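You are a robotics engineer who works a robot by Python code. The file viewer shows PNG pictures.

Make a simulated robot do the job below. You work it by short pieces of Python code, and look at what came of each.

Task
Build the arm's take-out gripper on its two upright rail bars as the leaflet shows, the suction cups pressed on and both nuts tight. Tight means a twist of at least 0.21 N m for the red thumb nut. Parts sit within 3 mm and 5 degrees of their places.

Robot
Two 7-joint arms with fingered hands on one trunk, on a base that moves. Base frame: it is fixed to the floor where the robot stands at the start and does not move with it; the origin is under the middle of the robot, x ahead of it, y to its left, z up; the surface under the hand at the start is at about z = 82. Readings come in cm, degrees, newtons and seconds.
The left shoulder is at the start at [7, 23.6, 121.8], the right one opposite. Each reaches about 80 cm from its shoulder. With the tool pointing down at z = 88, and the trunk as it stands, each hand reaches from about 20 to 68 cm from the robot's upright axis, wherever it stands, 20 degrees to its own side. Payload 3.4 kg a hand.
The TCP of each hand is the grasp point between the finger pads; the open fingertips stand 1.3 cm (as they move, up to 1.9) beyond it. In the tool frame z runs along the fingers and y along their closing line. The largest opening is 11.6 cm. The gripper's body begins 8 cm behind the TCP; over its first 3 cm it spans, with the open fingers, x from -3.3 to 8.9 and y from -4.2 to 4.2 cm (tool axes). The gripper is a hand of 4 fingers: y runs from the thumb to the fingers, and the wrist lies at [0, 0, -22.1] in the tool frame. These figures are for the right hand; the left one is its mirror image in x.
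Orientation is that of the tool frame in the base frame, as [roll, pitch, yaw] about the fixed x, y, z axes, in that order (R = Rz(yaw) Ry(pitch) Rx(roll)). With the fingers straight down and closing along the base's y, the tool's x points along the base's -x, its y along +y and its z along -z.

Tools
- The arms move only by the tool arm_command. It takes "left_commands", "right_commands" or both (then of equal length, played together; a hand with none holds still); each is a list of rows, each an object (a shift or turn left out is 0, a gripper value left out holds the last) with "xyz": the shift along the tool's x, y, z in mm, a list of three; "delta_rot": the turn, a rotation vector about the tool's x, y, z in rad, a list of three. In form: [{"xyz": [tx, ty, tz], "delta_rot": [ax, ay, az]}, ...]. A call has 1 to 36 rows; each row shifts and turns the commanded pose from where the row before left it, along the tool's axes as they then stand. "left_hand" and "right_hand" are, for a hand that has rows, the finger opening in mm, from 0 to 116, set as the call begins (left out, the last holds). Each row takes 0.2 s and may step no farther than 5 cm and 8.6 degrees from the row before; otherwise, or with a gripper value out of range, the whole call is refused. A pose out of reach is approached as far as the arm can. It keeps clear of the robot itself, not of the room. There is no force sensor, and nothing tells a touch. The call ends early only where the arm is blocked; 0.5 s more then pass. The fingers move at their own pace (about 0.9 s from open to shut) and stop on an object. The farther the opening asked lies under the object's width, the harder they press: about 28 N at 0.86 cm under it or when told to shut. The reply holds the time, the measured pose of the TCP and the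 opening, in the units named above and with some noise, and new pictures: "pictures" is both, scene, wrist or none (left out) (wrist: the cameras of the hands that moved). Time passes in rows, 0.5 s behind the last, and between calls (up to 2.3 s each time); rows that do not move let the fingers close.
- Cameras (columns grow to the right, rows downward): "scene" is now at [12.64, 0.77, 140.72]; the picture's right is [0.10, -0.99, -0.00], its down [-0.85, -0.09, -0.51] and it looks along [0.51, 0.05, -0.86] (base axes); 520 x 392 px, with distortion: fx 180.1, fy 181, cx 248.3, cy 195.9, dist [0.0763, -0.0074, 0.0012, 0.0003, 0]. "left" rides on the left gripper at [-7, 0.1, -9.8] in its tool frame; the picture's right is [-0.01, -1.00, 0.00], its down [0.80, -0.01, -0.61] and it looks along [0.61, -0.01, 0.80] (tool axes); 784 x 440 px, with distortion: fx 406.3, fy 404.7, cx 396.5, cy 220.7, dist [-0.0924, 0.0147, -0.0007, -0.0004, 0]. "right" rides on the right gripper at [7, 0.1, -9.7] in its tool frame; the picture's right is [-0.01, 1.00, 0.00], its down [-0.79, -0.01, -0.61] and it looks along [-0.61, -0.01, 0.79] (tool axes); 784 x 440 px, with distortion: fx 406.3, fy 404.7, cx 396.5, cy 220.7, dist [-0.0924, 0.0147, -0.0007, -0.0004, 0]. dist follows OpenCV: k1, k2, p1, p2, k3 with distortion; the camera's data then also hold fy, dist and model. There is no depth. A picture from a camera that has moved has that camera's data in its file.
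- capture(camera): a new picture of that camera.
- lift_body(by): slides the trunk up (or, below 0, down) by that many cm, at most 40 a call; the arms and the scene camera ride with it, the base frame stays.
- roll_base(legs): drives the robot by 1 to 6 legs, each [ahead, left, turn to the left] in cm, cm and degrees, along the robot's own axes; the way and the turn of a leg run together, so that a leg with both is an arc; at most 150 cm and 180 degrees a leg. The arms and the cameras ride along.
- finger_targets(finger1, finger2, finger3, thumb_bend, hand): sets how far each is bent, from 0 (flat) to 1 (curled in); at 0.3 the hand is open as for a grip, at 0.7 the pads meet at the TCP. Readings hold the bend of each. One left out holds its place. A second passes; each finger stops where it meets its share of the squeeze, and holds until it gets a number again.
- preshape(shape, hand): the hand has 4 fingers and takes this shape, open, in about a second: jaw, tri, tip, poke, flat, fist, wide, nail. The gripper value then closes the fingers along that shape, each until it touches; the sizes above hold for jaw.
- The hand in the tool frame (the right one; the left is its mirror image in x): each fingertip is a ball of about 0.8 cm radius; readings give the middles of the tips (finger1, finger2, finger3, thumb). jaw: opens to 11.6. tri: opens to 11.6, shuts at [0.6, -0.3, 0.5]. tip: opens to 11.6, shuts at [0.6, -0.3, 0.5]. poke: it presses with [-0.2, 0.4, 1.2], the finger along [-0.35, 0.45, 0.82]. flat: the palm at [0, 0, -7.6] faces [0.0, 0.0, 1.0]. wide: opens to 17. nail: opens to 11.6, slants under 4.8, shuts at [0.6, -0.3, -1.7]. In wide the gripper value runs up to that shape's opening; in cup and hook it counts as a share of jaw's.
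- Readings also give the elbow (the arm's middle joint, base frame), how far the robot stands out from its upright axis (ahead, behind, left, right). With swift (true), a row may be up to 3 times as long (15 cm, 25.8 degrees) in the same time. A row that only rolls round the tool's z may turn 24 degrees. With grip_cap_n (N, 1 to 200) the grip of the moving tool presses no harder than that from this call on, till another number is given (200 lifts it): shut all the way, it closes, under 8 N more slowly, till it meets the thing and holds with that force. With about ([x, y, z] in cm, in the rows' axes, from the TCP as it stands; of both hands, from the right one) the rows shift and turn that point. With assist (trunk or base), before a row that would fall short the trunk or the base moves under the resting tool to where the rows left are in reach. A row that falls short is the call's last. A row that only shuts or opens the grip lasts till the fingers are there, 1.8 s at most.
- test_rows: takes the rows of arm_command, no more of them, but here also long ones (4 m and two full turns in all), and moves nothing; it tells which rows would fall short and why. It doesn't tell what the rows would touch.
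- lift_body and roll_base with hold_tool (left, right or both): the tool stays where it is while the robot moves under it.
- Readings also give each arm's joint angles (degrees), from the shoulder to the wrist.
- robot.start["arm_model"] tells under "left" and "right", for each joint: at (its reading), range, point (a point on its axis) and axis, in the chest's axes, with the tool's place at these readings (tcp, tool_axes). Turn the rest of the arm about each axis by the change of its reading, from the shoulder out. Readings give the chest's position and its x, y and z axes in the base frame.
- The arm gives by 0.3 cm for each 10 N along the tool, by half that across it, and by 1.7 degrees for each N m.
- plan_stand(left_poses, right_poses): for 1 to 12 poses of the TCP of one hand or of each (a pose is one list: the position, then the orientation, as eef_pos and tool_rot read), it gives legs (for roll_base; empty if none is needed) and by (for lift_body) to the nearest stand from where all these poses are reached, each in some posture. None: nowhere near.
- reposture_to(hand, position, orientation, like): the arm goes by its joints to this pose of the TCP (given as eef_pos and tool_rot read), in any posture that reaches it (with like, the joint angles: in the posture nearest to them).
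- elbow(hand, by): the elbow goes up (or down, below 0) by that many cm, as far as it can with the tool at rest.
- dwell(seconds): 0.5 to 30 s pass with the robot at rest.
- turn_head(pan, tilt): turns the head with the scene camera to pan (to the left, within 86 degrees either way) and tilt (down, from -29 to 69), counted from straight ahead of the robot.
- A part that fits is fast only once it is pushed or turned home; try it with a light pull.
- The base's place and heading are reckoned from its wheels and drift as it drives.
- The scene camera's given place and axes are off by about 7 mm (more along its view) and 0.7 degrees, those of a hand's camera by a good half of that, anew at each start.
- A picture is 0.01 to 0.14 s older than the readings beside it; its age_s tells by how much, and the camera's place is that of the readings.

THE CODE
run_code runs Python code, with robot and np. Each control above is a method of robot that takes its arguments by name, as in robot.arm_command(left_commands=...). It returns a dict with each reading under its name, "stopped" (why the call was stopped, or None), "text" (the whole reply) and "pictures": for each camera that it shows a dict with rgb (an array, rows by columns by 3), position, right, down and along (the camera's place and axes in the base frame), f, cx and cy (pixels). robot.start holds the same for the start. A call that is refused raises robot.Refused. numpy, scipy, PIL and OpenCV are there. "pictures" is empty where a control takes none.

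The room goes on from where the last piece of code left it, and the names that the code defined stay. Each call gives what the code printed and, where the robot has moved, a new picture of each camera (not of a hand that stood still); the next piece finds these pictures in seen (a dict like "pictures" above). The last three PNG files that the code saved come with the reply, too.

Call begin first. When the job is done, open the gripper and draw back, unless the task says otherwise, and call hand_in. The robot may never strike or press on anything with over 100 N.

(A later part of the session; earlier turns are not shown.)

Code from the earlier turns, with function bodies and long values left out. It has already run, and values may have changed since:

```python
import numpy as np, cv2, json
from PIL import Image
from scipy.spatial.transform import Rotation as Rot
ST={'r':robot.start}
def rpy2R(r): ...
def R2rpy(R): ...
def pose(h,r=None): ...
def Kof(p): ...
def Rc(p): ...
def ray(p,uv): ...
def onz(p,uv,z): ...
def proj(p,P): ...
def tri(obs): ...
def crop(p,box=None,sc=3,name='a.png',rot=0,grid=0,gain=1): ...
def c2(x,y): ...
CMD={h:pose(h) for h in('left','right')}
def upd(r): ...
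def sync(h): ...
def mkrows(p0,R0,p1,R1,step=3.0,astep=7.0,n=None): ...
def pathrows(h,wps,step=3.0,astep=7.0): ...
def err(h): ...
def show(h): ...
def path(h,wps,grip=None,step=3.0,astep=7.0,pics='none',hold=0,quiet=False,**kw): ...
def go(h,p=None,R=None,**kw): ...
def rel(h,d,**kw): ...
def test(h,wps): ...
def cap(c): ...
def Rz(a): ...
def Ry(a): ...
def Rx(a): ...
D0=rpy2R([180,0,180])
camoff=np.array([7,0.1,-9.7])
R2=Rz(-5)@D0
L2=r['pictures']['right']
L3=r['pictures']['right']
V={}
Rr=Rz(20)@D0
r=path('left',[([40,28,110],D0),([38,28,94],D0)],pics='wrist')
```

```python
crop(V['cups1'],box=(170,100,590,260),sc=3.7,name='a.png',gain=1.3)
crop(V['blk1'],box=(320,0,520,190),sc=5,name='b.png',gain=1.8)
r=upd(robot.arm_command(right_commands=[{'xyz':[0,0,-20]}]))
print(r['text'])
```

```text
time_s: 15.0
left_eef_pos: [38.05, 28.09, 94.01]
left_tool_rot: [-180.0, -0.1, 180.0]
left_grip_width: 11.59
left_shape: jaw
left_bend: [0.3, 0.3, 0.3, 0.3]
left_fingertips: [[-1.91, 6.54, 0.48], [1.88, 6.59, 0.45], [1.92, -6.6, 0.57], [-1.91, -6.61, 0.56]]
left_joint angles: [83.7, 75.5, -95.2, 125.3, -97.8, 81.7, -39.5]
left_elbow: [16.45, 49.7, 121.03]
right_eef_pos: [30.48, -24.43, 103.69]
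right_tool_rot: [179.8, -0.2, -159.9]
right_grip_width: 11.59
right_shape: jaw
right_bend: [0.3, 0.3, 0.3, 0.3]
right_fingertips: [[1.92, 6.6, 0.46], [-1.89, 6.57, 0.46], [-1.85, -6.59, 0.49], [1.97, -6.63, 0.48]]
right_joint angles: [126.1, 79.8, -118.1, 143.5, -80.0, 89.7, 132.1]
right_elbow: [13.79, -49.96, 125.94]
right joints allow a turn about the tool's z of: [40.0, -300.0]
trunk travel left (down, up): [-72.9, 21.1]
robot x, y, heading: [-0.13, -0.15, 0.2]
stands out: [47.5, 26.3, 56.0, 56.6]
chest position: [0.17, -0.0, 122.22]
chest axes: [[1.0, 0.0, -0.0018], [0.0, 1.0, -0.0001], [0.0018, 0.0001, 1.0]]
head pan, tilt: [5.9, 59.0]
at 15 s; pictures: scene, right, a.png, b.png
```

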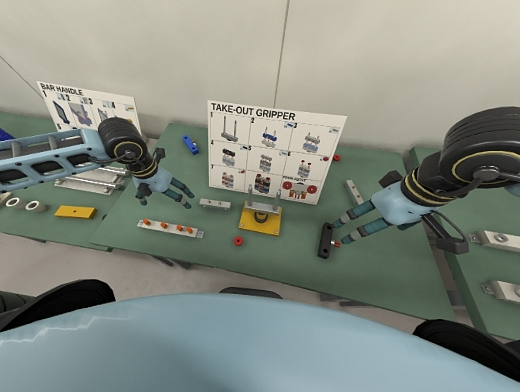

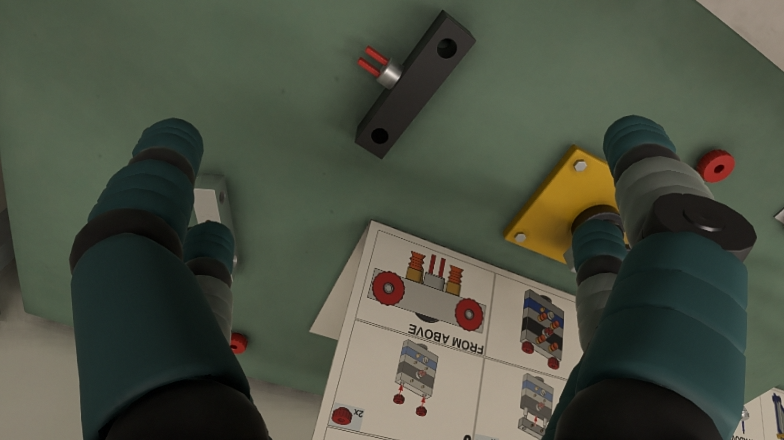

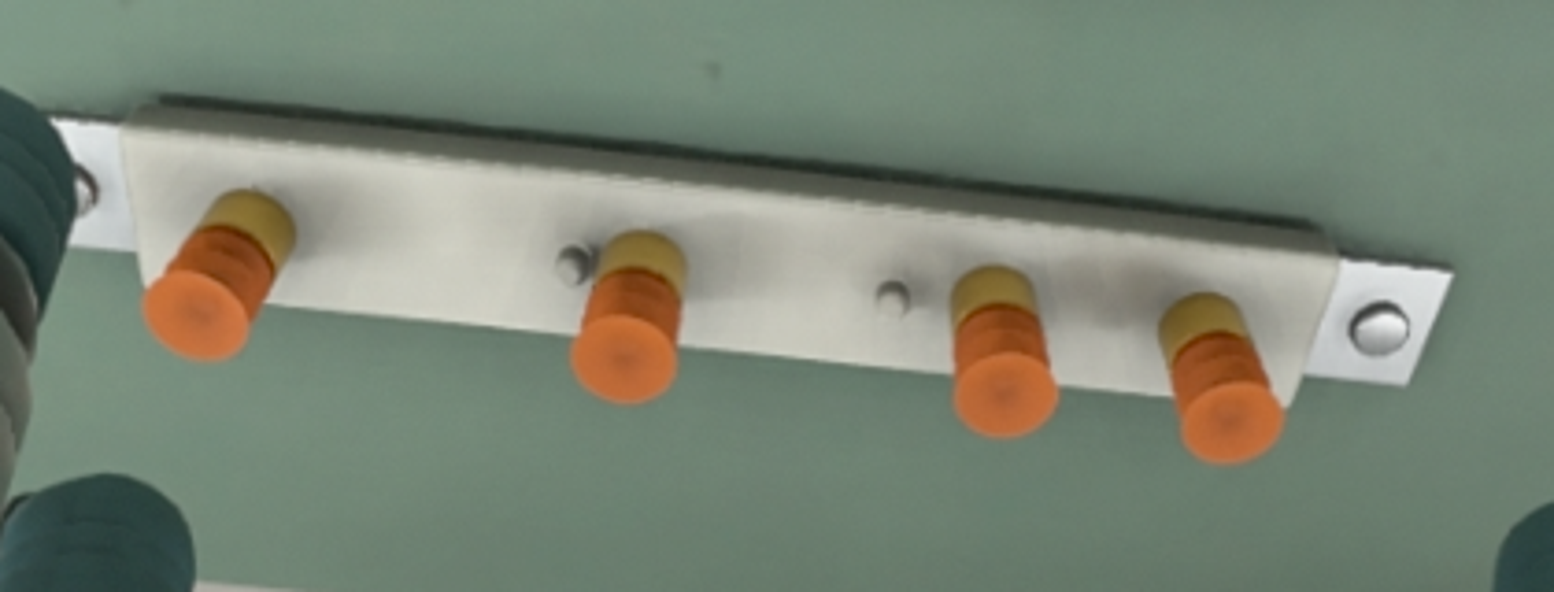

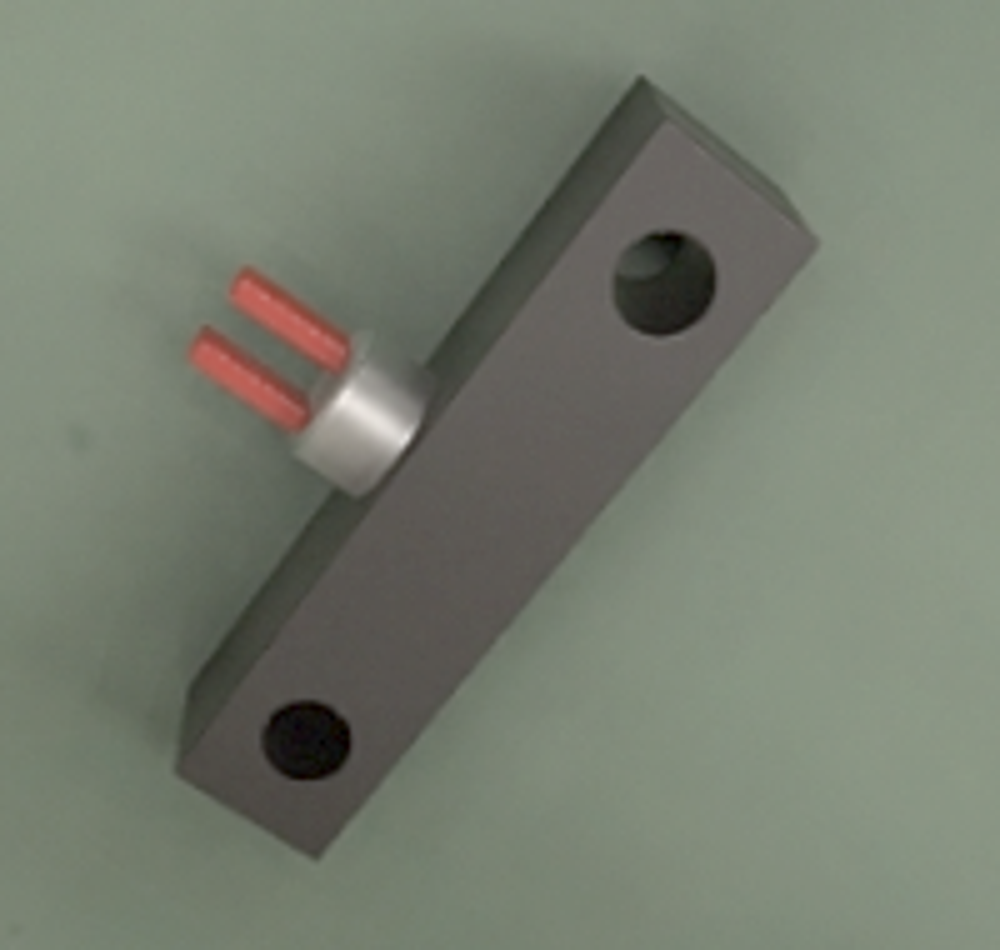

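```python
sync('right')
class Short(Exception): pass
def path(h,wps,grip=None,step=3.0,astep=7.0,pics='none',hold=0,quiet=False,check=True,tol=0.8,**kw):
    rows,end=pathrows(h,wps,step,astep)
    rows+=[{'xyz':[0,0,0]}]*hold
    if check:
        t=test(h,wps)
        if 'every row is in reach' not in t: raise Short('not moved: '+t)
    while rows:
        ch,rows=rows[:36],rows[36:]
        a={h+'_commands':ch}
        if grip is not None: a[h+'_hand']=grip
        if pics!='none' and not rows: a['pictures']=pics
        r=upd(robot.arm_command(**a,**kw))
        if r.get('stopped'):
            sync(h); show(h); raise Short(r['stopped'])
    CMD[h]=end
    if not quiet: show(h)
    e=err(h)
    if np.linalg.norm(e[0])>tol or np.linalg.norm(e[1])>4:
        print(r['text'][:300]); sync(h); raise Short('off by %s %s'%e)
    return r
def grip(h,w,pics='none',n=1,quiet=False,**kw):
    a={h+'_commands':[{'xyz':[0,0,0]}]*n,h+'_hand':w}
    if pics!='none': a['pictures']=pics
    r=upd(robot.arm_command(**a,**kw))
    if not quiet: print(h,'w',r[h+'_grip_width'],'bend',r[h+'_bend'],'tips',r[h+'_fingertips'],'err',*err(h))
    return r
def shape(h,s):
    r=upd(robot.preshape(shape=s,hand=h)); print(h,s,'w',r[h+'_grip_width'],'bend',r[h+'_bend'],'tips',r[h+'_fingertips']); return r
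def montage(ims,cols,name,sc=1):
    ims=[Image.fromarray(i['rgb']) if isinstance(i,dict) else (Image.fromarray(i) if isinstance(i,np.ndarray) else i) for i in ims]
    w=max(i.width for i in ims);hh=max(i.height for i in ims);rows=(len(ims)+cols-1)//cols
    M=Image.new('RGB',(w*cols,hh*rows))
    for k,i in enumerate(ims): M.paste(i,((k%cols)*w,(k//cols)*hh))
    if sc!=1: M=M.resize((int(M.width*sc),int(M.height*sc)),Image.BICUBIC)
    M.save(name)
go('right',[38,-24,104],Rz(20)@D0)
ims=[]
for s_ in ('jaw','tip','tri','nail'):
    shape('right',s_)
    for w in (110,60,22,10):
        r=grip('right',w,pics='wrist')
        if w in (110,22): ims.append(r['pictures']['right'])
montage(ims,2,'a.png')
```

```text
right t 16.2 pos [37.83, -24.17, 103.9] rot [179.8, -0.1, -159.9] w 11.59 err [-0.17 -0.17 -0.1 ] [0.15 0.16 0.1 ] q [121.3, 67.4, -116.0, 127.0, -78.7, 85.6, 126.4]
right jaw w 11.59 bend [0.3, 0.3, 0.3, 0.3] tips [[1.92, 6.6, 0.46], [-1.89, 6.57, 0.46], [-1.85, -6.59, 0.49], [1.97, -6.63, 0.48]]
right w 10.98 bend [0.36, 0.35, 0.36, 0.32] tips [[1.91, 5.79, 0.67], [-1.87, 5.82, 0.72], [-1.85, -5.79, 0.73], [1.83, -6.12, 0.56]] err [-0.15 -0.18 -0.1 ] [0.19 0.07 0.2 ]
right w 5.3 bend [0.52, 0.52, 0.52, 0.51] tips [[1.91, 3.43, 0.38], [-1.93, 3.39, 0.51], [-1.81, -3.33, 0.37], [1.9, -3.53, 0.4]] err [-0.15 -0.18 -0.1 ] [0.19 0.07 0.2 ]
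right w 2.31 bend [0.63, 0.64, 0.63, 0.62] tips [[1.85, 1.79, 0.39], [-1.93, 1.66, 0.41], [-1.89, -1.83, 0.36], [1.98, -1.93, 0.52]] err [-0.15 -0.18 -0.1 ] [0.19 0.07 0.2 ]
right w 0.98 bend [0.67, 0.68, 0.67, 0.67] tips [[1.86, 1.21, 0.39], [-1.89, 1.21, 0.39], [-1.94, -1.17, 0.4], [1.86, -1.32, 0.45]] err [-0.15 -0.18 -0.1 ] [0.19 0.07 0.2 ]
right tip w 11.55 bend [0.31, 0.31, 0.31, 0.3] tips [[1.87, 6.5, 0.62], [-1.88, 6.43, 0.62], [-1.92, -6.52, 0.61], [1.93, -6.51, 0.52]]
right w 11.06 bend [0.38, 0.38, 0.38, 0.32] tips [[1.91, 5.43, 0.79], [-1.91, 5.34, 0.79], [-1.86, -5.43, 0.88], [1.88, -5.64, 0.72]] err [-0.15 -0.18 -0.1 ] [0.19 0.07 0.2 ]
right w 5.88 bend [0.5, 0.5, 0.5, 0.5] tips [[1.92, 3.81, 0.48], [-1.94, 3.88, 0.51], [-1.9, -3.75, 0.52], [1.97, -3.71, 0.57]] err [-0.15 -0.18 -0.1 ] [0.19 0.07 0.2 ]
right w 2.15 bend [0.63, 0.63, 0.63, 0.63] tips [[1.84, 1.75, 0.57], [-1.85, 1.86, 0.38], [-1.92, -1.72, 0.56], [1.92, -1.88, 0.51]] err [-0.15 -0.18 -0.1 ] [0.19 0.07 0.2 ]
right w 1.05 bend [0.67, 0.67, 0.67, 0.66] tips [[1.9, 1.19, 0.44], [-1.93, 1.23, 0.35], [-1.89, -1.22, 0.4], [1.85, -1.3, 0.49]] err [-0.15 -0.18 -0.1 ] [0.19 0.07 0.2 ]
right tri w 11.58 bend [0.31, 0.31, 0.31, 0.3] tips [[1.86, 6.52, 0.66], [-1.92, 6.39, 0.62], [-1.87, -6.49, 0.56], [1.89, -6.54, 0.49]]
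right w 11.03 bend [0.32, 0.32, 0.32, 0.32] tips [[1.87, 6.29, 0.46], [-1.88, 6.29, 0.49], [-1.93, -6.33, 0.55], [1.85, -6.29, 0.51]] err [-0.15 -0.18 -0.1 ] [0.19 0.07 0.2 ]
right w 5.87 bend [0.5, 0.5, 0.5, 0.5] tips [[1.98, 3.73, 0.51], [-1.96, 3.74, 0.47], [-1.87, -3.68, 0.5], [1.88, -3.68, 0.53]] err [-0.15 -0.18 -0.1 ] [0.19 0.07 0.2 ]
right w 2.1 bend [0.64, 0.64, 0.63, 0.62] tips [[1.87, 1.66, 0.34], [-1.98, 1.65, 0.5], [-1.87, -1.75, 0.37], [1.91, -1.77, 0.39]] err [-0.15 -0.18 -0.1 ] [0.19 0.07 0.2 ]
right w 1.09 bend [0.71, 0.71, 0.71, 0.67] tips [[1.9, 0.7, 0.21], [-1.91, 0.77, 0.16], [-1.88, -0.78, 0.23], [1.91, -0.99, 0.31]] err [-0.15 -0.18 -0.1 ] [0.19 0.07 0.2 ]
right nail w 11.55 bend [0.31, 0.31, 0.31, 0.3] tips [[1.91, 6.62, 0.58], [-1.95, 6.45, 0.53], [-1.92, -6.54, 0.43], [1.91, -6.5, 0.5]]
right w 10.96 bend [0.33, 0.33, 0.33, 0.32] tips [[1.9, 6.22, 0.47], [-1.92, 6.2, 0.48], [-1.9, -6.16, 0.48], [1.95, -6.33, 0.55]] err [-0.15 -0.18 -0.1 ] [0.19 0.07 0.2 ]
right w 6.05 bend [0.51, 0.51, 0.5, 0.48] tips [[1.96, 3.73, -0.7], [-1.85, 3.69, -0.68], [-1.86, -3.72, -0.44], [1.92, -3.83, -0.59]] err [-0.15 -0.18 -0.1 ] [0.19 0.07 0.2 ]
right w 2.28 bend [0.67, 0.67, 0.67, 0.48] tips [[1.92, 1.95, -1.86], [-1.82, 1.9, -1.84], [-1.85, -1.87, -1.76], [1.96, -1.86, -1.85]] err [-0.15 -0.18 -0.1 ] [0.19 0.07 0.2 ]
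right w 1.06 bend [0.73, 0.73, 0.73, 0.48] tips [[1.82, 1.17, -1.76], [-1.94, 1.18, -1.84], [-1.89, -1.2, -1.9], [1.95, -1.26, -1.82]] err [-0.15 -0.18 -0.1 ] [0.19 0.07 0.2 ]
at 41 s; pictures: scene, right, a.png
```

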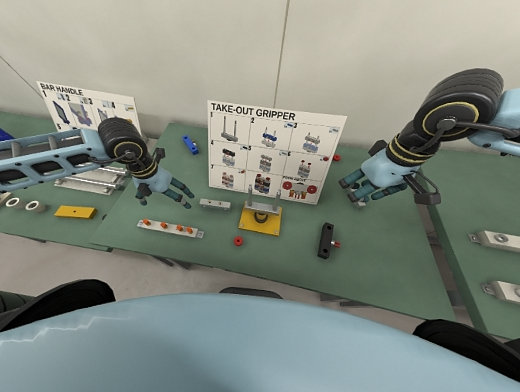

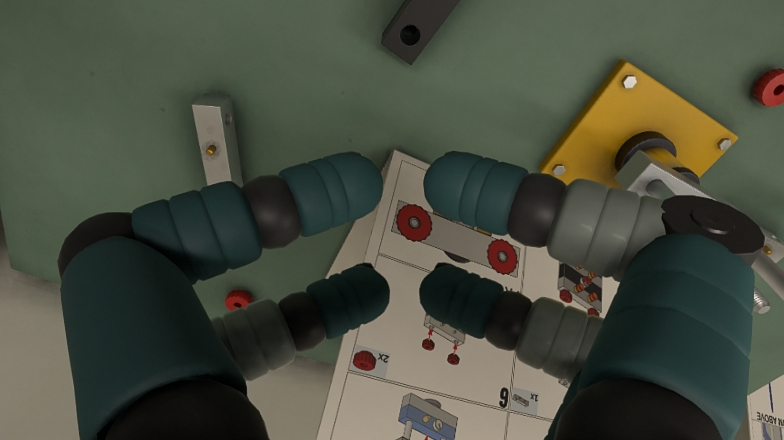

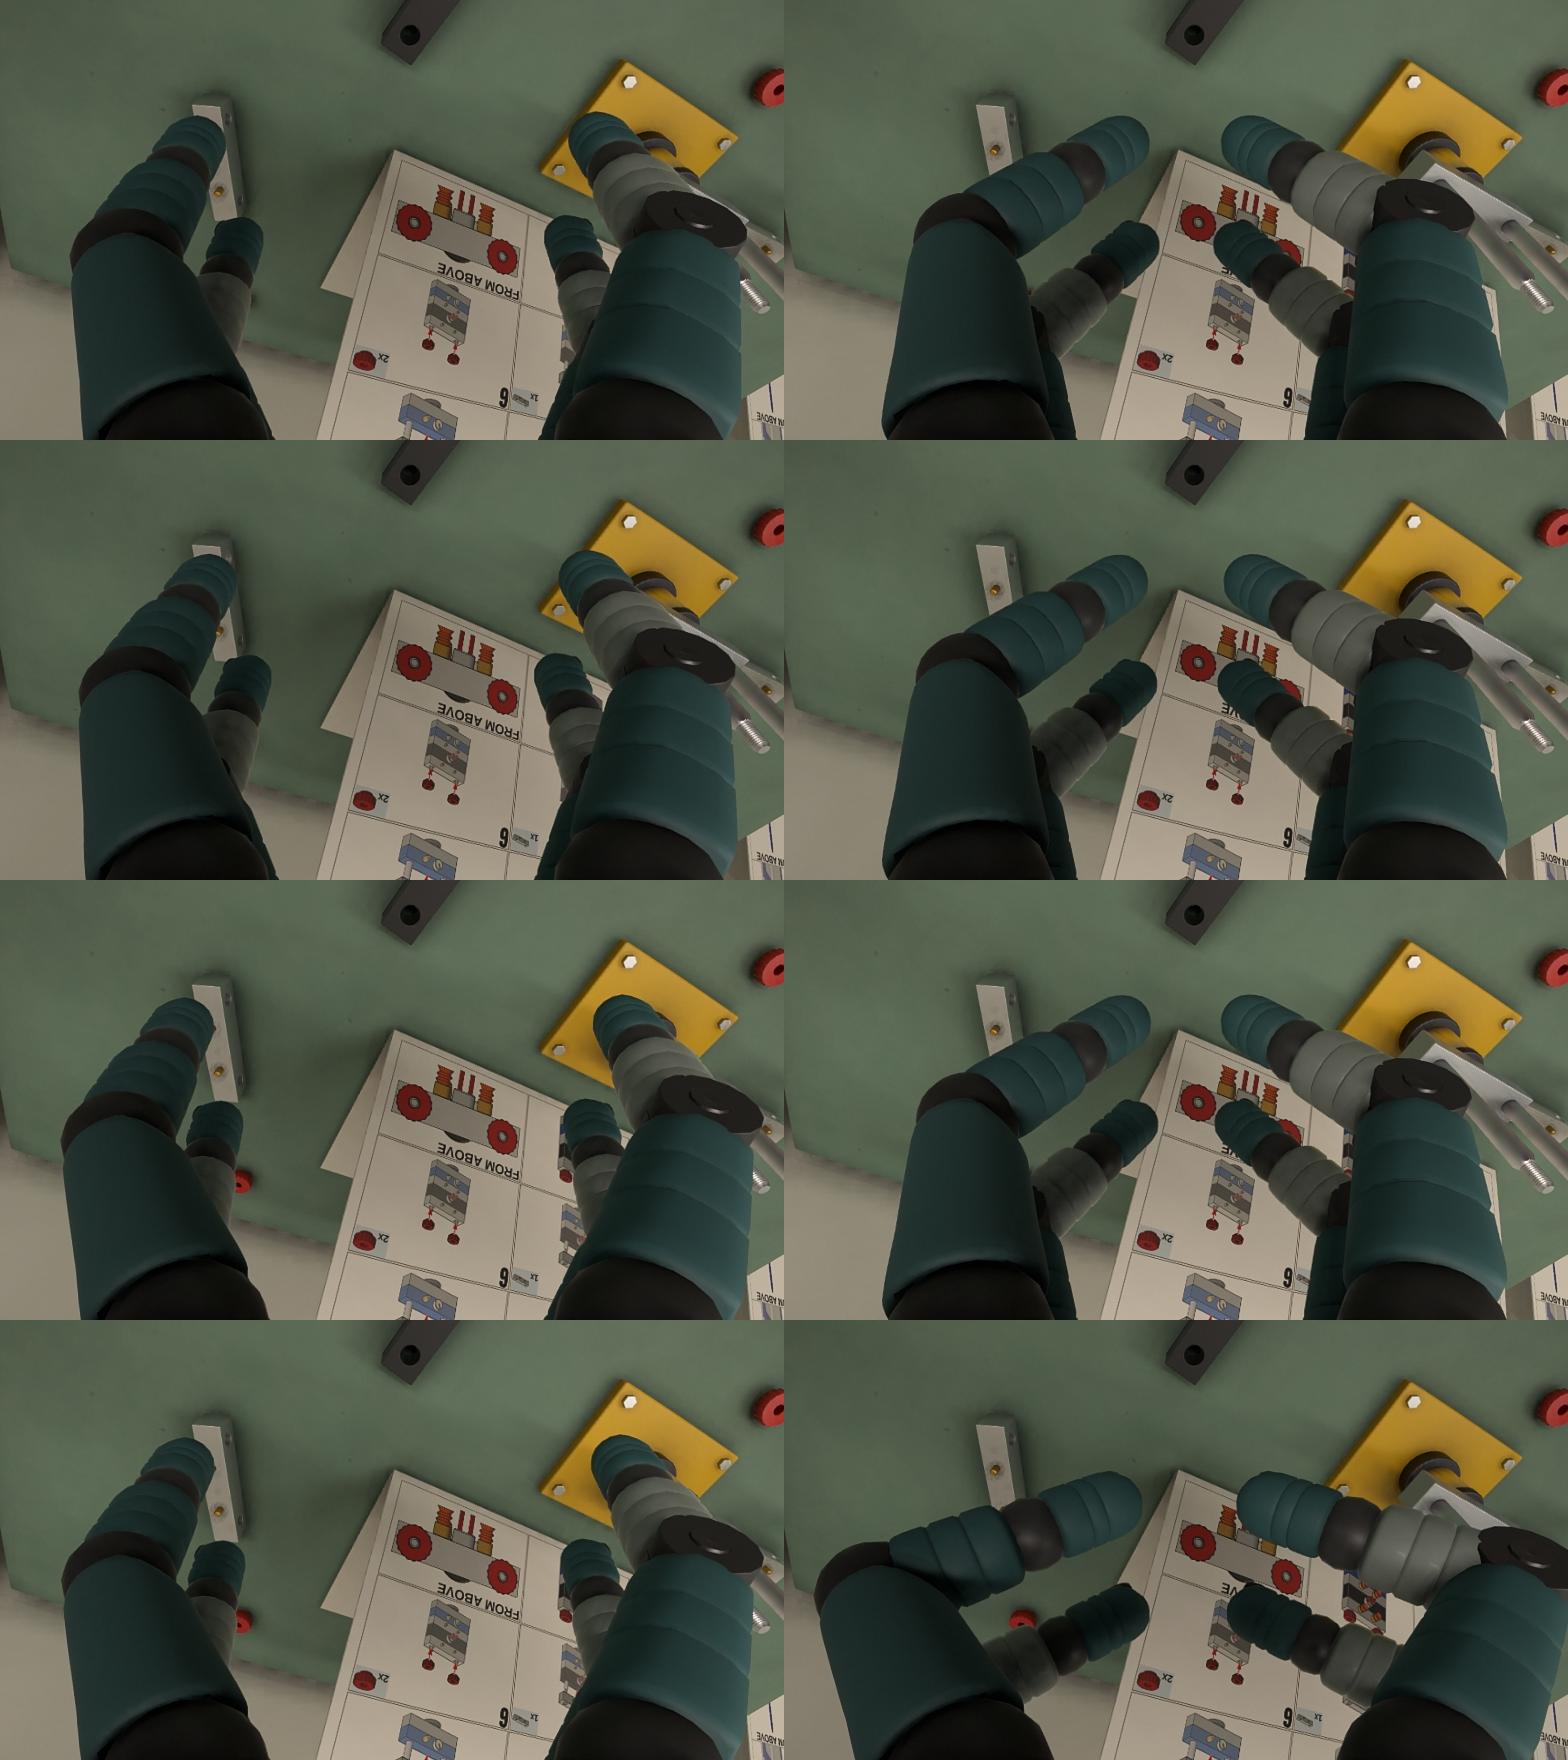

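```python
shape('right','jaw'); grip('right',116,quiet=True)
CO={'right':np.array([7,0.1,-9.7]),'left':np.array([-7,0.1,-9.8])}
def snap(h,r=None,n=1):
    """picture plus tool pose (averaged over n readings)"""
    r=upd(robot.capture(camera=h)) if r is None else r
    p=dict(r['pictures'][h]); tp,tR=pose(h,r)
    p['tp']=tp;p['tR']=tR;p['hand']=h;p['tips']=np.array(r[h+'_fingertips']);p['cmd']=(CMD[h][0].copy(),CMD[h][1].copy())
    return p
r=robot.capture(camera='right'); print(r.keys())
for i in range(4):
    r=robot.capture(camera='right'); print(r.get('time_s'),r.get('right_eef_pos'),r.get('right_tool_rot'),r['pictures']['right']['position'],r['pictures']['right']['along'].round(4).tolist())
for i in range(4):
    r=upd(robot.dwell(seconds=0.5)); print(r.get('time_s'),r.get('right_eef_pos'),r.get('right_tool_rot'))
```

```text
right jaw w 11.35 bend [0.32, 0.32, 0.32, 0.31] tips [[1.91, 6.23, 0.49], [-1.84, 6.27, 0.55], [-1.91, -6.27, 0.56], [1.85, -6.32, 0.64]]
dict_keys(['stopped', 'text', 'taken', 'pictures'])
None None None [ 31.31 -26.34 113.78] [0.5696, 0.2035, -0.7963]
None None None [ 31.31 -26.34 113.78] [0.5696, 0.2035, -0.7963]
None None None [ 31.31 -26.34 113.78] [0.5696, 0.2035, -0.7963]
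None None None [ 31.31 -26.34 113.78] [0.5696, 0.2035, -0.7963]
42.9 [37.85, -24.18, 103.9] [179.8, 0.0, -159.8]
43.4 [37.85, -24.18, 103.9] [179.8, 0.0, -159.8]
43.9 [37.85, -24.18, 103.9] [179.8, 0.0, -159.8]
44.5 [37.85, -24.18, 103.9] [179.8, 0.0, -159.8]
at 44 s; pictures: scene, right
```

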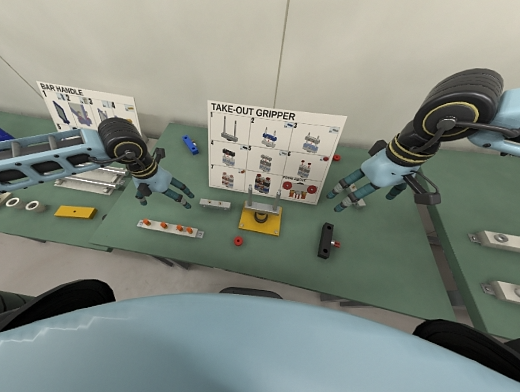

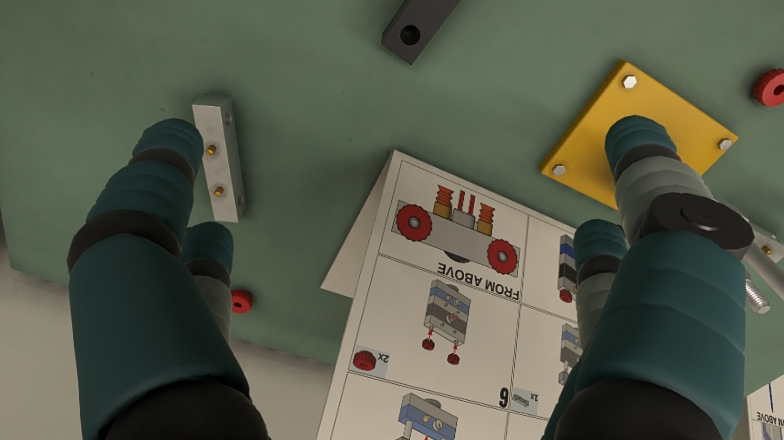

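```python
def snap(h,settle=True):
    if settle: upd(robot.dwell(seconds=0.5))
    r=ST['r']; p=dict(robot.capture(camera=h)['pictures'][h]); tp,tR=pose(h,r)
    p['tp']=tp;p['tR']=tR;p['hand']=h;p['tips']=np.array(r[h+'_fingertips']);p['cmd']=(CMD[h][0].copy(),CMD[h][1].copy())
    return p
FX=np.array([39.5,-1,0.])
CAL={'right':[],'left':[]}
go('right',[38,-20,110])
for yaw,tilt,off,z in [(0,0,3,108),(20,-12,2,107),(45,0,3,107),(90,0,3,107),(135,0,3,108),(180,0,3,108),(215,0,4,108),(150,12,1,108),(100,15,0,107),(60,12,0,107),(10,14,-1,108)]:
    R=Rz(yaw)@Ry(tilt)@D0
    p=FX+Rz(yaw)@np.array([-off,0,0]); p[2]=z
    try:
        go('right',p,R,astep=8,quiet=True); CAL['right'].append(snap('right')); show('right')
    except Short as e: print(yaw,e)
montage(CAL['right'],3,'a.png',0.66)
```

```text
right t 45.6 pos [38.02, -20.07, 109.98] rot [-179.9, -0.1, -160.0] w 11.57 err [ 0.02 -0.07 -0.02] [-0.13  0.06  0.  ] q [127.3, 58.3, -111.2, 123.3, -68.3, 89.3, 131.1]
right t 48.2 pos [36.49, -1.01, 107.84] rot [-179.9, -0.3, -179.9] w 11.57 err [-0.01 -0.01 -0.16] [-0.1  0.3  0.1] q [123.0, 20.1, -106.5, 110.4, -61.8, 76.5, 172.2]
right t 49.8 pos [37.8, -1.89, 106.94] rot [179.9, 11.9, -160.0] w 11.57 err [ 0.18 -0.21 -0.06] [0.06 0.13 0.02] q [123.9, 25.4, -107.5, 120.7, -75.8, 69.5, 160.6]
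right t 51.6 pos [37.44, -3.26, 107.03] rot [179.8, 0.1, -135.0] w 11.57 err [ 0.06 -0.14  0.03] [0.21 0.07 0.  ] q [118.7, 25.1, -105.1, 112.3, -66.6, 78.7, 126.5]
right t 53.9 pos [39.64, -4.27, 107.04] rot [179.9, -0.2, -89.9] w 11.57 err [ 0.14 -0.27  0.04] [-0.2  0.1  0.1] q [113.0, 26.8, -101.0, 108.9, -70.7, 83.5, 78.9]
right t 56.2 pos [41.74, -3.16, 108.01] rot [179.9, 0.1, -45.0] w 11.57 err [ 0.12 -0.04  0.01] [0.   0.14 0.  ] q [109.4, 24.1, -97.0, 102.2, -72.5, 87.4, 31.6]
right t 58.6 pos [42.64, -1.2, 107.88] rot [179.8, 0.0, 0.0] w 11.57 err [ 0.14 -0.2  -0.12] [-0.2  0.   0. ] q [105.5, 19.8, -93.1, 97.1, -75.5, 90.5, -13.0]
right t 60.6 pos [42.9, 1.12, 107.98] rot [179.8, -0.2, 34.9] w 11.57 err [ 0.12 -0.17 -0.02] [-0.05 -0.28 -0.1 ] q [104.1, 15.2, -91.5, 93.1, -76.7, 91.4, -47.0]
right t 63.5 pos [40.51, -1.6, 107.97] rot [179.6, -12.1, -29.9] w 11.57 err [ 0.14 -0.1  -0.03] [-0.39  0.11  0.02] q [112.6, 18.1, -97.6, 107.8, -80.3, 89.2, 27.7]
right t 66.0 pos [39.65, -1.12, 106.98] rot [179.8, -15.2, -79.9] w 11.57 err [ 0.15 -0.12 -0.02] [-0.23  0.16  0.05] q [113.2, 9.2, -101.5, 97.3, -72.1, 94.7, 74.1]
right t 68.2 pos [39.57, -1.22, 107.06] rot [-179.9, -12.2, -120.2] w 11.57 err [ 0.07 -0.22  0.06] [-0.22  0.02 -0.18] q [113.0, 11.1, -103.1, 92.9, -64.0, 92.7, 107.3]
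right t 70.7 pos [40.55, -1.01, 107.99] rot [-180.0, -14.0, -170.0] w 11.57 err [ 0.07 -0.18 -0.01] [-0. -0.  0.] q [115.7, 13.3, -107.6, 87.6, -52.6, 88.3, 147.2]
at 71 s; pictures: scene, right, a.png
```

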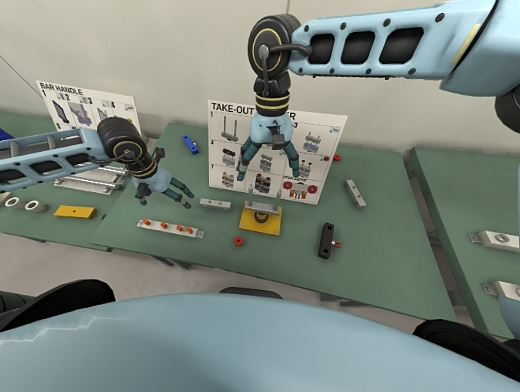

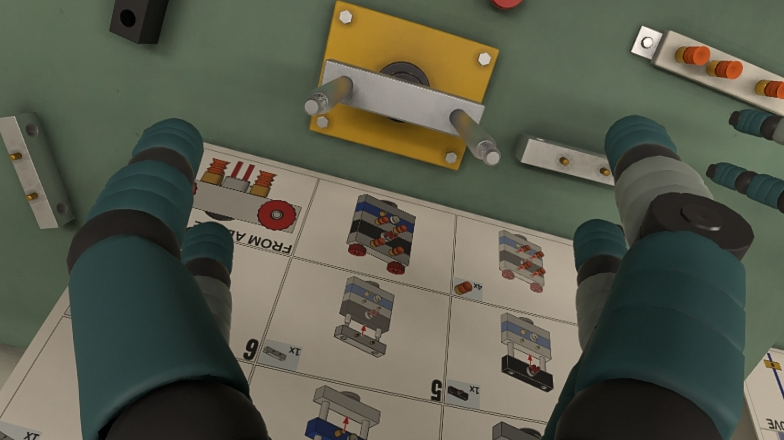

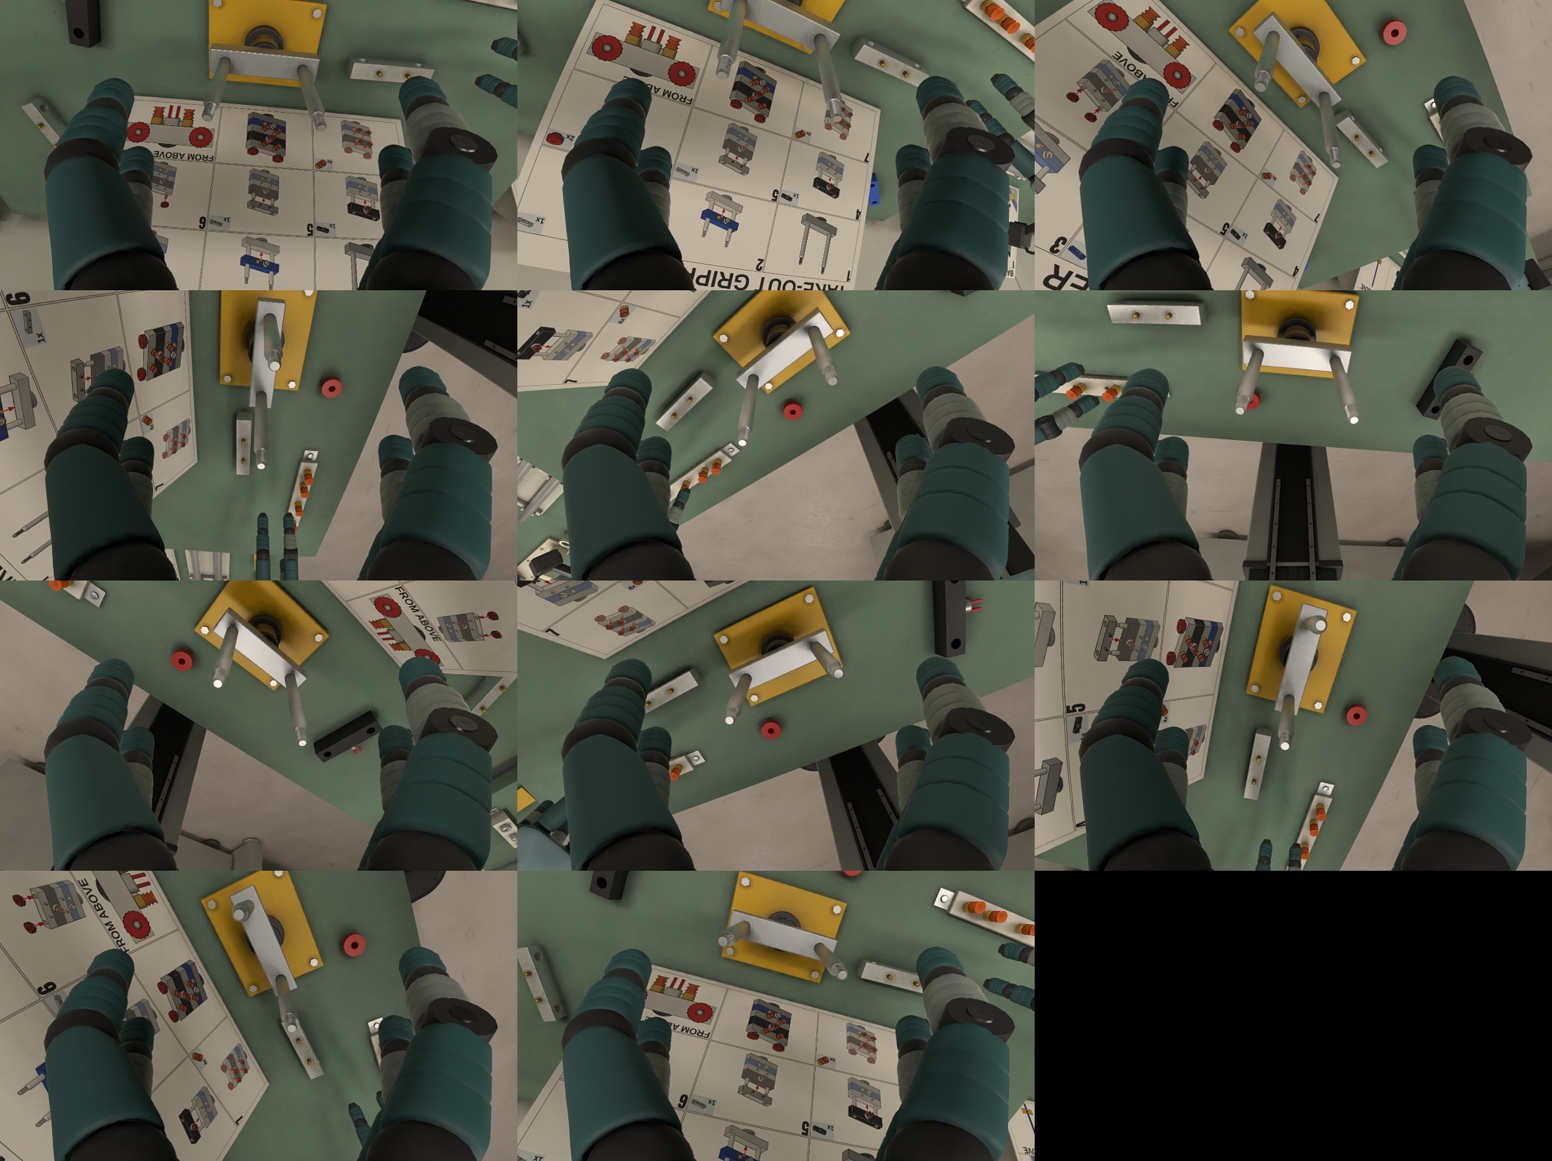

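```python
C=CAL['right']
def m2(k,x,y): return ((x-(k%3)*517.44)/.66,(y-(k//3)*290.4)/.66)
F={}
F['railR'],e=tri([(C[0],m2(0,207,116)),(C[5],m2(5,1354,420))]);print(F['railR'],e)
F['railL'],e=tri([(C[0],m2(0,321,125)),(C[5],m2(5,1240,411))]);print(F['railL'],e)
F['bFR'],e=tri([(C[10],(345,17)),(C[8],m2(8,1350,614))]);print(F['bFR'],e)
F['bFL'],e=tri([(C[10],(484,59)),(C[8],m2(8,1315,702))]);print(F['bFL'],e)
F['bBL'],e=tri([(C[10],(451,157)),(C[8],m2(8,1253,679))]);print(F['bBL'],e)
F['bBR'],e=tri([(C[10],(322,123)),(C[8],m2(8,1279,597))]);print(F['bBR'],e)
F['nut1'],e=tri([(C[2],m2(2,1395,33)),(C[7],m2(7,770,731))]);print(F['nut1'],e)
from PIL import ImageDraw
def patch(p,uv,half=14,sc=5,gain=1.2,mark=True):
    M=np.array([[1/sc,0,uv[0]-half+.5/sc],[0,1/sc,uv[1]-half+.5/sc]])
    im=cv2.warpAffine(p['rgb'],M,(2*half*sc,2*half*sc),flags=cv2.INTER_CUBIC|cv2.WARP_INVERSE_MAP)
    im=np.clip(255*(im/255.)**(1/gain),0,255).astype(np.uint8)
    im=Image.fromarray(im)
    if mark:
        d=ImageDraw.Draw(im);c=half*sc
        d.line([c-4,c,c+3,c],fill=(255,0,255));d.line([c,c-4,c,c+3],fill=(255,0,255))
    return im
montage([patch(p,proj(p,F[k])) for k in F for p in C],len(C),'a.png')
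```

```text
[ 38.81  -5.05 101.8 ] [0.15 0.15]
[ 39.59   2.94 101.76] [0.11 0.11]
[34.16 -6.46 84.42] [0.46 0.46]
[35.43  6.3  78.96] [0.22 0.22]
[45.78  5.5  75.49] [0.61 0.61]
[42.51 -6.97 85.87] [0.28 0.28]
[29.82  6.02 83.09] [0.04 0.04]
at 71 s; pictures: a.png
```

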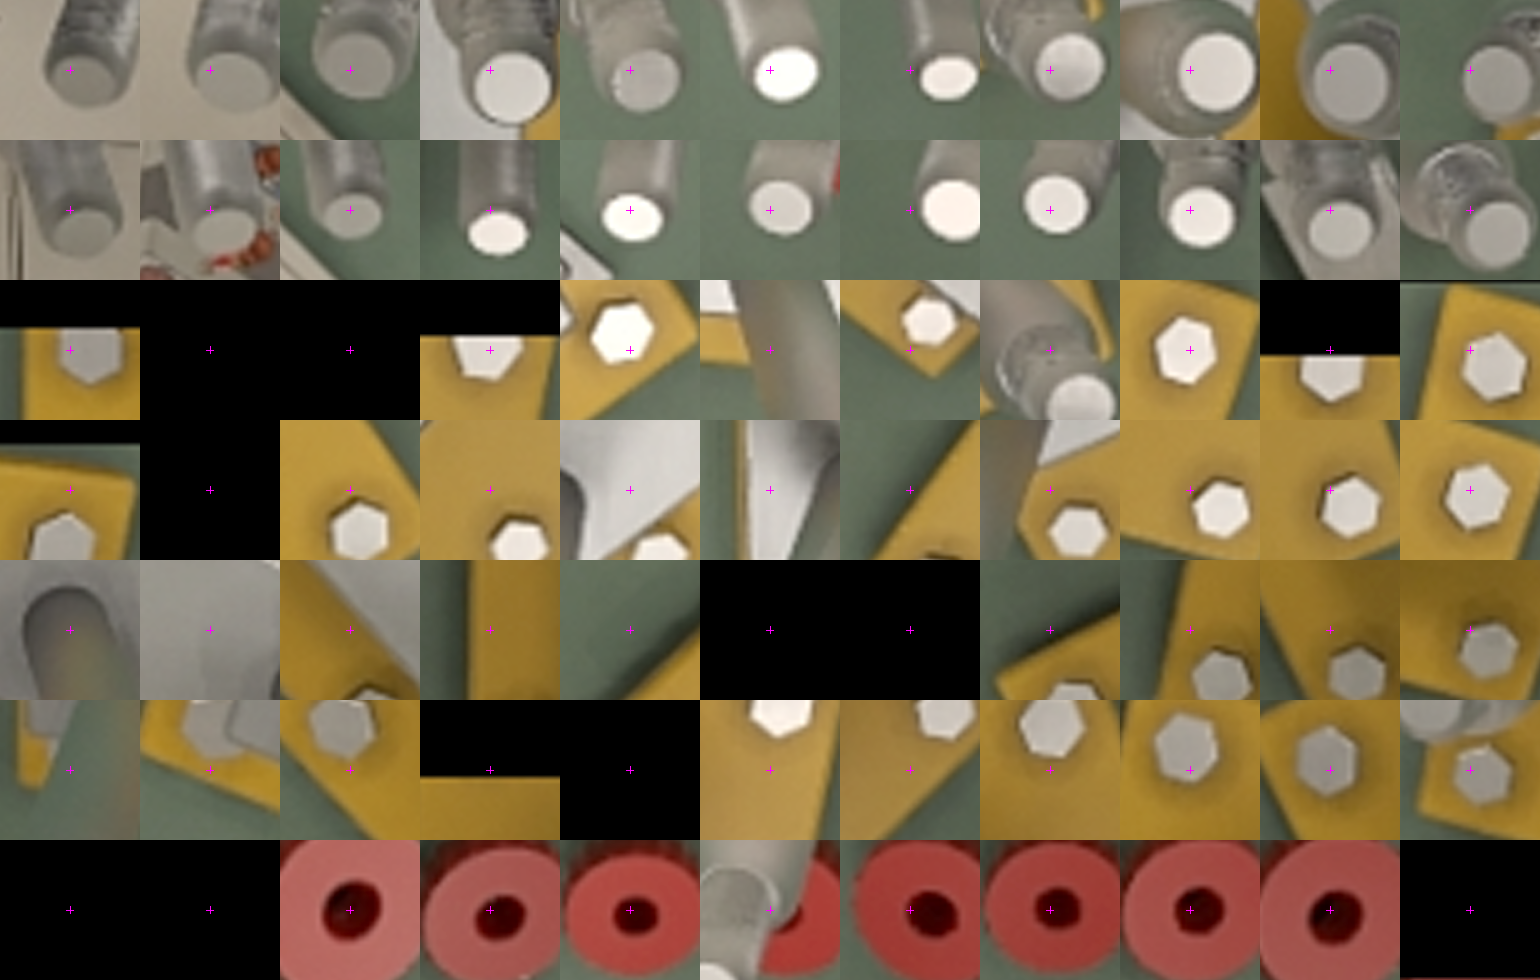

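```python
from scipy.optimize import least_squares
keys=list(F)
picks={'railR':{0:(86,79),1:(235,82),2:(361,66),3:(512,88),4:(646,79),5:(786,74),6:(949,78),7:(1071,67),8:(1219,72),9:(1350,83),10:(1505,81)},
'railL':{0:(82,231),1:(226,230),2:(353,217),3:(497,233),4:(632,217),5:(781,207),6:(954,210),7:(1056,203),8:(1201,217),9:(1340,230),10:(1499,233)},
'bFR':{4:(622,333),6:(929,321),8:(1186,350),10:(1494,367)},
'bFL':{2:(360,531),7:(1078,531),8:(1221,509),9:(1351,508),10:(1477,496)},
'bBL':{9:(1357,675),10:(1489,652)},
'bBR':{2:(342,727),7:(1052,727),8:(1186,747),9:(1327,761),10:(1483,776)},
'nut1':{2:(352,910),3:(500,917),4:(635,916),6:(932,914),7:(1057,908),8:(1199,911),9:(1336,917)}}
OBS=[]
for i,k in enumerate(keys):
    for v,(x,y) in picks[k].items():
        OBS.append((k,v,proj(C[v],F[k])+np.array([x-v*140-70,y-i*140-70])/5))
def corr(p,x):
    """x: camera-frame shift(3) and rotvec(3)"""
    q=dict(p);R=Rc(p);q['position']=p['position']+R@x[:3];R=R@Rot.from_rotvec(x[3:6]).as_matrix()
    q['right'],q['down'],q['along']=R.T;return q
def BA(C,OBS,F,fix=(),sp=0.03,sr=0.1,spx=0.3):
    keys=[k for k in F if any(o[0]==k for o in OBS)];n=len(C)
    def unpack(x): return x[:6],{k:x[6+3*i:9+3*i] for i,k in enumerate(keys)},x[6+3*len(keys):].reshape(n,6)
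    def res(x,raw=False):
        he,G,dv=unpack(x);cs=[]
        for p,d in zip(C,dv):
            q=corr(p,he);dR=Rot.from_rotvec(d[3:]).as_matrix()
            q['position']=p['tp']+d[:3]+dR@(q['position']-p['tp'])
            for a in('right','down','along'): q[a]=dR@q[a]
            cs.append(q)
        r=np.array([proj(cs[v],G[k])-uv for k,v,uv in OBS])
        if raw: return r
        return np.concatenate([r.ravel()/spx,dv[:,:3].ravel()/sp,dv[:,3:].ravel()/np.radians(sr),he[:3]/.5,he[3:]/np.radians(.6)]+[(G[k]-F[k])/.01 for k in fix if k in G])
    x0=np.concatenate([np.zeros(6)]+[F[k] for k in keys]+[np.zeros(6*n)])
    s=least_squares(res,x0,loss='soft_l1',f_scale=2)
    he,G,dv=unpack(s.x);cov=np.linalg.inv(s.jac.T@s.jac);sd=np.sqrt(np.diag(cov))
    print('he',he[:3],np.degrees(he[3:]),'sd',sd[:3],np.degrees(sd[3:6]),'rms px',res(s.x,True).std(),'view noise',dv[:,:3].std(),np.degrees(dv[:,3:].std()))
    for i,k in enumerate(keys): print(k,G[k],sd[6+3*i:9+3*i])
    return he,G,dv
he,G,dv=BA(C,OBS,F)
for p in C[:4]: print(p['tR'].T@(p['position']-p['tp']),(p['tR'].T@Rc(p)).round(4).tolist())
```

```text
he [-0.25 -0.    0.1 ] [ 0.14  0.17 -0.17] sd [0.04 0.07 0.24] [0.1  0.15 0.24] rms px 0.14545433498145463 view noise 0.043908735865867736 0.04123585097251045
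railR [ 38.88  -5.03 101.85] [0.03 0.05 0.08]
railL [ 39.72   2.93 101.85] [0.02 0.05 0.08]
bFR [34.28 -6.49 83.2 ] [0.08 0.08 0.27]
bFL [35.51  5.32 83.1 ] [0.07 0.09 0.29]
bBL [44.38  4.45 82.87] [0.12 0.13 0.53]
bBR [43.04 -7.38 83.39] [0.06 0.09 0.28]
nut1 [29.9   5.92 83.16] [0.14 0.1  0.27]
[ 7.21 -0.   -9.8 ] [[-0.0102, -0.7933, -0.6088], [0.9999, -0.0078, -0.0067], [0.0006, -0.6088, 0.7933]]
[ 7.15  0.23 -9.75] [[-0.0117, -0.7948, -0.6068], [0.9999, -0.0096, -0.0067], [-0.0005, -0.6068, 0.7949]]
[ 7.19  0.1  -9.63] [[-0.0096, -0.7963, -0.6048], [0.9999, -0.0058, -0.0082], [0.003, -0.6048, 0.7963]]
[ 6.86  0.29 -9.79] [[-0.0078, -0.795, -0.6066], [1.0, -0.0061, -0.0048], [0.0001, -0.6066, 0.795]]
at 71 s; pictures: none, as the robot has not moved
```

```python
for p,d in zip(C,dv):
    cp,cR=p['cmd']
    print('cam in cmd',cR.T@(p['position']-cp),' cam in reading',p['tR'].T@(p['position']-p['tp']),' read-cmd',p['tp']-cp,' cam-cmdcam',p['position']-cp-cR@CO['right'],'dv',d[:3],np.degrees(d[3:]))
M0=Rot.from_matrix([p['tR'].T@Rc(p) for p in C]).mean().as_matrix()
for p in C: print(np.degrees(Rot.from_matrix(Rc(p)@M0.T@p['cmd'][1].T).as_rotvec()),np.degrees(Rot.from_matrix(Rc(p)@M0.T@p['tR'].T).as_rotvec()))
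```

```text
cam in cmd [ 7.17 -0.01 -9.68]  cam in reading [ 7.21 -0.   -9.8 ]  read-cmd [-0.01 -0.01 -0.16]  cam-cmdcam [-0.17 -0.11 -0.02] dv [0.01 0.06 0.03] [ 0.05 -0.02  0.06]
cam in cmd [ 7.05 -0.04 -9.69]  cam in reading [ 7.15  0.23 -9.75]  read-cmd [ 0.18 -0.21 -0.06]  cam-cmdcam [ 0.   -0.15 -0.02] dv [-0.    0.01  0.02] [ 0.05 -0.01 -0.02]
cam in cmd [ 7.26 -0.08 -9.65]  cam in reading [ 7.19  0.1  -9.63]  read-cmd [ 0.06 -0.14  0.03]  cam-cmdcam [-0.06 -0.31 -0.05] dv [0.02 0.13 0.06] [0.02 0.   0.02]
cam in cmd [ 7.1   0.12 -9.85]  cam in reading [ 6.86  0.29 -9.79]  read-cmd [ 0.14 -0.27  0.04]  cam-cmdcam [-0.02 -0.1   0.15] dv [ 0.01 -0.05 -0.07] [-0.03 -0.06 -0.06]
cam in cmd [ 6.98  0.06 -9.63]  cam in reading [ 6.85  0.14 -9.63]  read-cmd [ 0.12 -0.04  0.01]  cam-cmdcam [ 0.01  0.04 -0.07] dv [-0.   -0.04 -0.02] [-0.1  -0.05  0.05]
cam in cmd [ 6.96  0.12 -9.61]  cam in reading [ 6.82 -0.05 -9.73]  read-cmd [ 0.14 -0.2  -0.12]  cam-cmdcam [-0.04 -0.02 -0.09] dv [ 0.01 -0.05 -0.  ] [-0.05 -0.01  0.02]
cam in cmd [ 6.86  0.21 -9.8 ]  cam in reading [ 6.9   0.02 -9.8 ]  read-cmd [ 0.12 -0.17 -0.02]  cam-cmdcam [-0.05 -0.17  0.1 ] dv [-0.05  0.12 -0.02] [ 0.03  0.03 -0.07]
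cam in cmd [ 6.95  0.07 -9.75]  cam in reading [ 6.8   0.14 -9.8 ]  read-cmd [ 0.14 -0.1  -0.03]  cam-cmdcam [-0.04  0.05  0.04] dv [-0.03 -0.   -0.01] [0.02 0.05 0.01]
cam in cmd [ 6.96  0.19 -9.74]  cam in reading [ 6.86  0.36 -9.77]  read-cmd [ 0.15 -0.12 -0.02]  cam-cmdcam [-0.1   0.03  0.03] dv [ 0.05  0.01 -0.02] [0.07 0.02 0.01]
cam in cmd [ 7.03  0.09 -9.75]  cam in reading [ 6.9   0.22 -9.7 ]  read-cmd [ 0.07 -0.22  0.06]  cam-cmdcam [ 0.   -0.03  0.06] dv [-0.02 -0.02 -0.01] [-0.03 -0.03 -0.01]
cam in cmd [ 7.09  0.   -9.7 ]  cam in reading [ 7.12  0.2  -9.7 ]  read-cmd [ 0.07 -0.18 -0.01]  cam-cmdcam [-0.07 -0.11  0.02] dv [ 0.   -0.06  0.03] [-0.05  0.04  0.  ]
[-0.13  0.15  0.03] [-0.03 -0.15 -0.07]
[ 0.12  0.15 -0.13] [ 0.06  0.02 -0.15]
[-0.    0.05 -0.04] [-0.22 -0.02 -0.04]
[-0.21  0.1   0.17] [-0.01 -0.    0.07]
[ 0.    0.2  -0.03] [ 0.    0.06 -0.03]
[-0.25  0.    0.07] [-0.05  0.    0.07]
[-0.1  -0.25 -0.05] [-0.05  0.03  0.05]
[-0.47  0.09  0.05] [-0.08 -0.02  0.03]
[-0.25  0.1   0.01] [-0.02 -0.06 -0.04]
[-0.23  0.15 -0.12] [-0.01  0.13  0.06]
[-0.03 -0.06  0.05] [-0.03 -0.06  0.05]
at 71 s; pictures: none, as the robot has not moved
```

```python
def variant(p,wp,wr):
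    q=dict(p);h=p['hand']
    Rs=[Rc(p)@M0.T,p['tR'],p['cmd'][1]]
    R=Rot.from_matrix(Rs).mean(weights=wr).as_matrix()
    ps=[p['position']-R@CO[h],p['tp'],p['cmd'][0]]
    tp=sum(w*x for w,x in zip(wp,ps))/sum(wp)
    q['tp']=tp;q['tR']=R;q['position']=tp+R@CO[h];q['right'],q['down'],q['along']=(R@M0).T
    return q
import io,contextlib
for wp,wr in [((1,0,0),(1,0,0)),((0,1,0),(0,1,0)),((0,0,1),(0,0,1)),((0,0,1),(1,1,0)),((1,1,0),(1,1,0)),((1,1,1),(1,1,0)),((1,1,2),(1,1,0))]:
    f=io.StringIO()
    with contextlib.redirect_stdout(f): BA([variant(p,wp,wr) for p in C],OBS,F,sp=0.05,sr=0.08)
    print(wp,wr,' | '.join(f.getvalue().split('\n')[:3]))
```

```text
(1, 0, 0) (1, 0, 0) he [-0.25 -0.01  0.1 ] [ 0.1   0.14 -0.14] sd [0.04 0.08 0.3 ] [0.09 0.14 0.23] rms px 0.11381842404479416 view noise 0.050388552633975695 0.02613600353825163 | railR [ 38.88  -5.03 101.85] [0.03 0.06 0.12] | railL [ 39.73   2.93 101.86] [0.03 0.06 0.12]
(0, 1, 0) (0, 1, 0) he [-0.26  0.08  0.3 ] [ 0.08  0.08 -0.07] sd [0.04 0.09 0.31] [0.09 0.14 0.23] rms px 0.12369966427253647 view noise 0.04363350214903587 0.034567911530175174 | railR [ 39.08  -4.97 102.03] [0.03 0.06 0.12] | railL [ 39.92   2.82 102.04] [0.03 0.06 0.12]
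(0, 0, 1) (0, 0, 1) he [-0.32  0.01  0.38] [ 0.12  0.29 -0.1 ] sd [0.04 0.09 0.32] [0.09 0.14 0.23] rms px 0.14146955629378105 view noise 0.039860287484896686 0.0470538360225087 | railR [ 38.99  -4.83 101.98] [0.03 0.06 0.13] | railL [ 39.81   2.96 101.98] [0.03 0.06 0.13]
(0, 0, 1) (1, 1, 0) he [-0.29  0.01  0.32] [ 0.07  0.16 -0.18] sd [0.04 0.09 0.31] [0.09 0.14 0.22] rms px 0.1116553887972563 view noise 0.03950169638002752 0.022330351122624607 | railR [ 38.98  -4.85 101.99] [0.03 0.06 0.13] | railL [ 39.81   2.96 101.99] [0.03 0.06 0.13]
(1, 1, 0) (1, 1, 0) he [-0.25  0.03  0.19] [ 0.09  0.11 -0.11] sd [0.04 0.08 0.3 ] [0.09 0.14 0.22] rms px 0.11434915412888466 view noise 0.03566760678706956 0.024171003894584455 | railR [ 38.98  -5.01 101.94] [0.03 0.06 0.12] | railL [ 39.82   2.88 101.94] [0.03 0.06 0.12]
(1, 1, 1) (1, 1, 0) he [-0.26  0.02  0.25] [ 0.08  0.13 -0.13] sd [0.04 0.08 0.3 ] [0.09 0.14 0.22] rms px 0.11094310653450032 view noise 0.030044439894627604 0.023080276050792554 | railR [ 38.98  -4.95 101.95] [0.03 0.06 0.12] | railL [ 39.82   2.9  101.95] [0.03 0.06 0.12]
(1, 1, 2) (1, 1, 0) he [-0.27  0.01  0.28] [ 0.08  0.14 -0.15] sd [0.04 0.08 0.3 ] [0.09 0.14 0.22] rms px 0.11027450466045603 view noise 0.029860496203145633 0.022676386196583617 | railR [ 38.98  -4.93 101.96] [0.03 0.06 0.12] | railL [ 39.82   2.91 101.96] [0.03 0.06 0.12]
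at 71 s; pictures: none, as the robot has not moved
```

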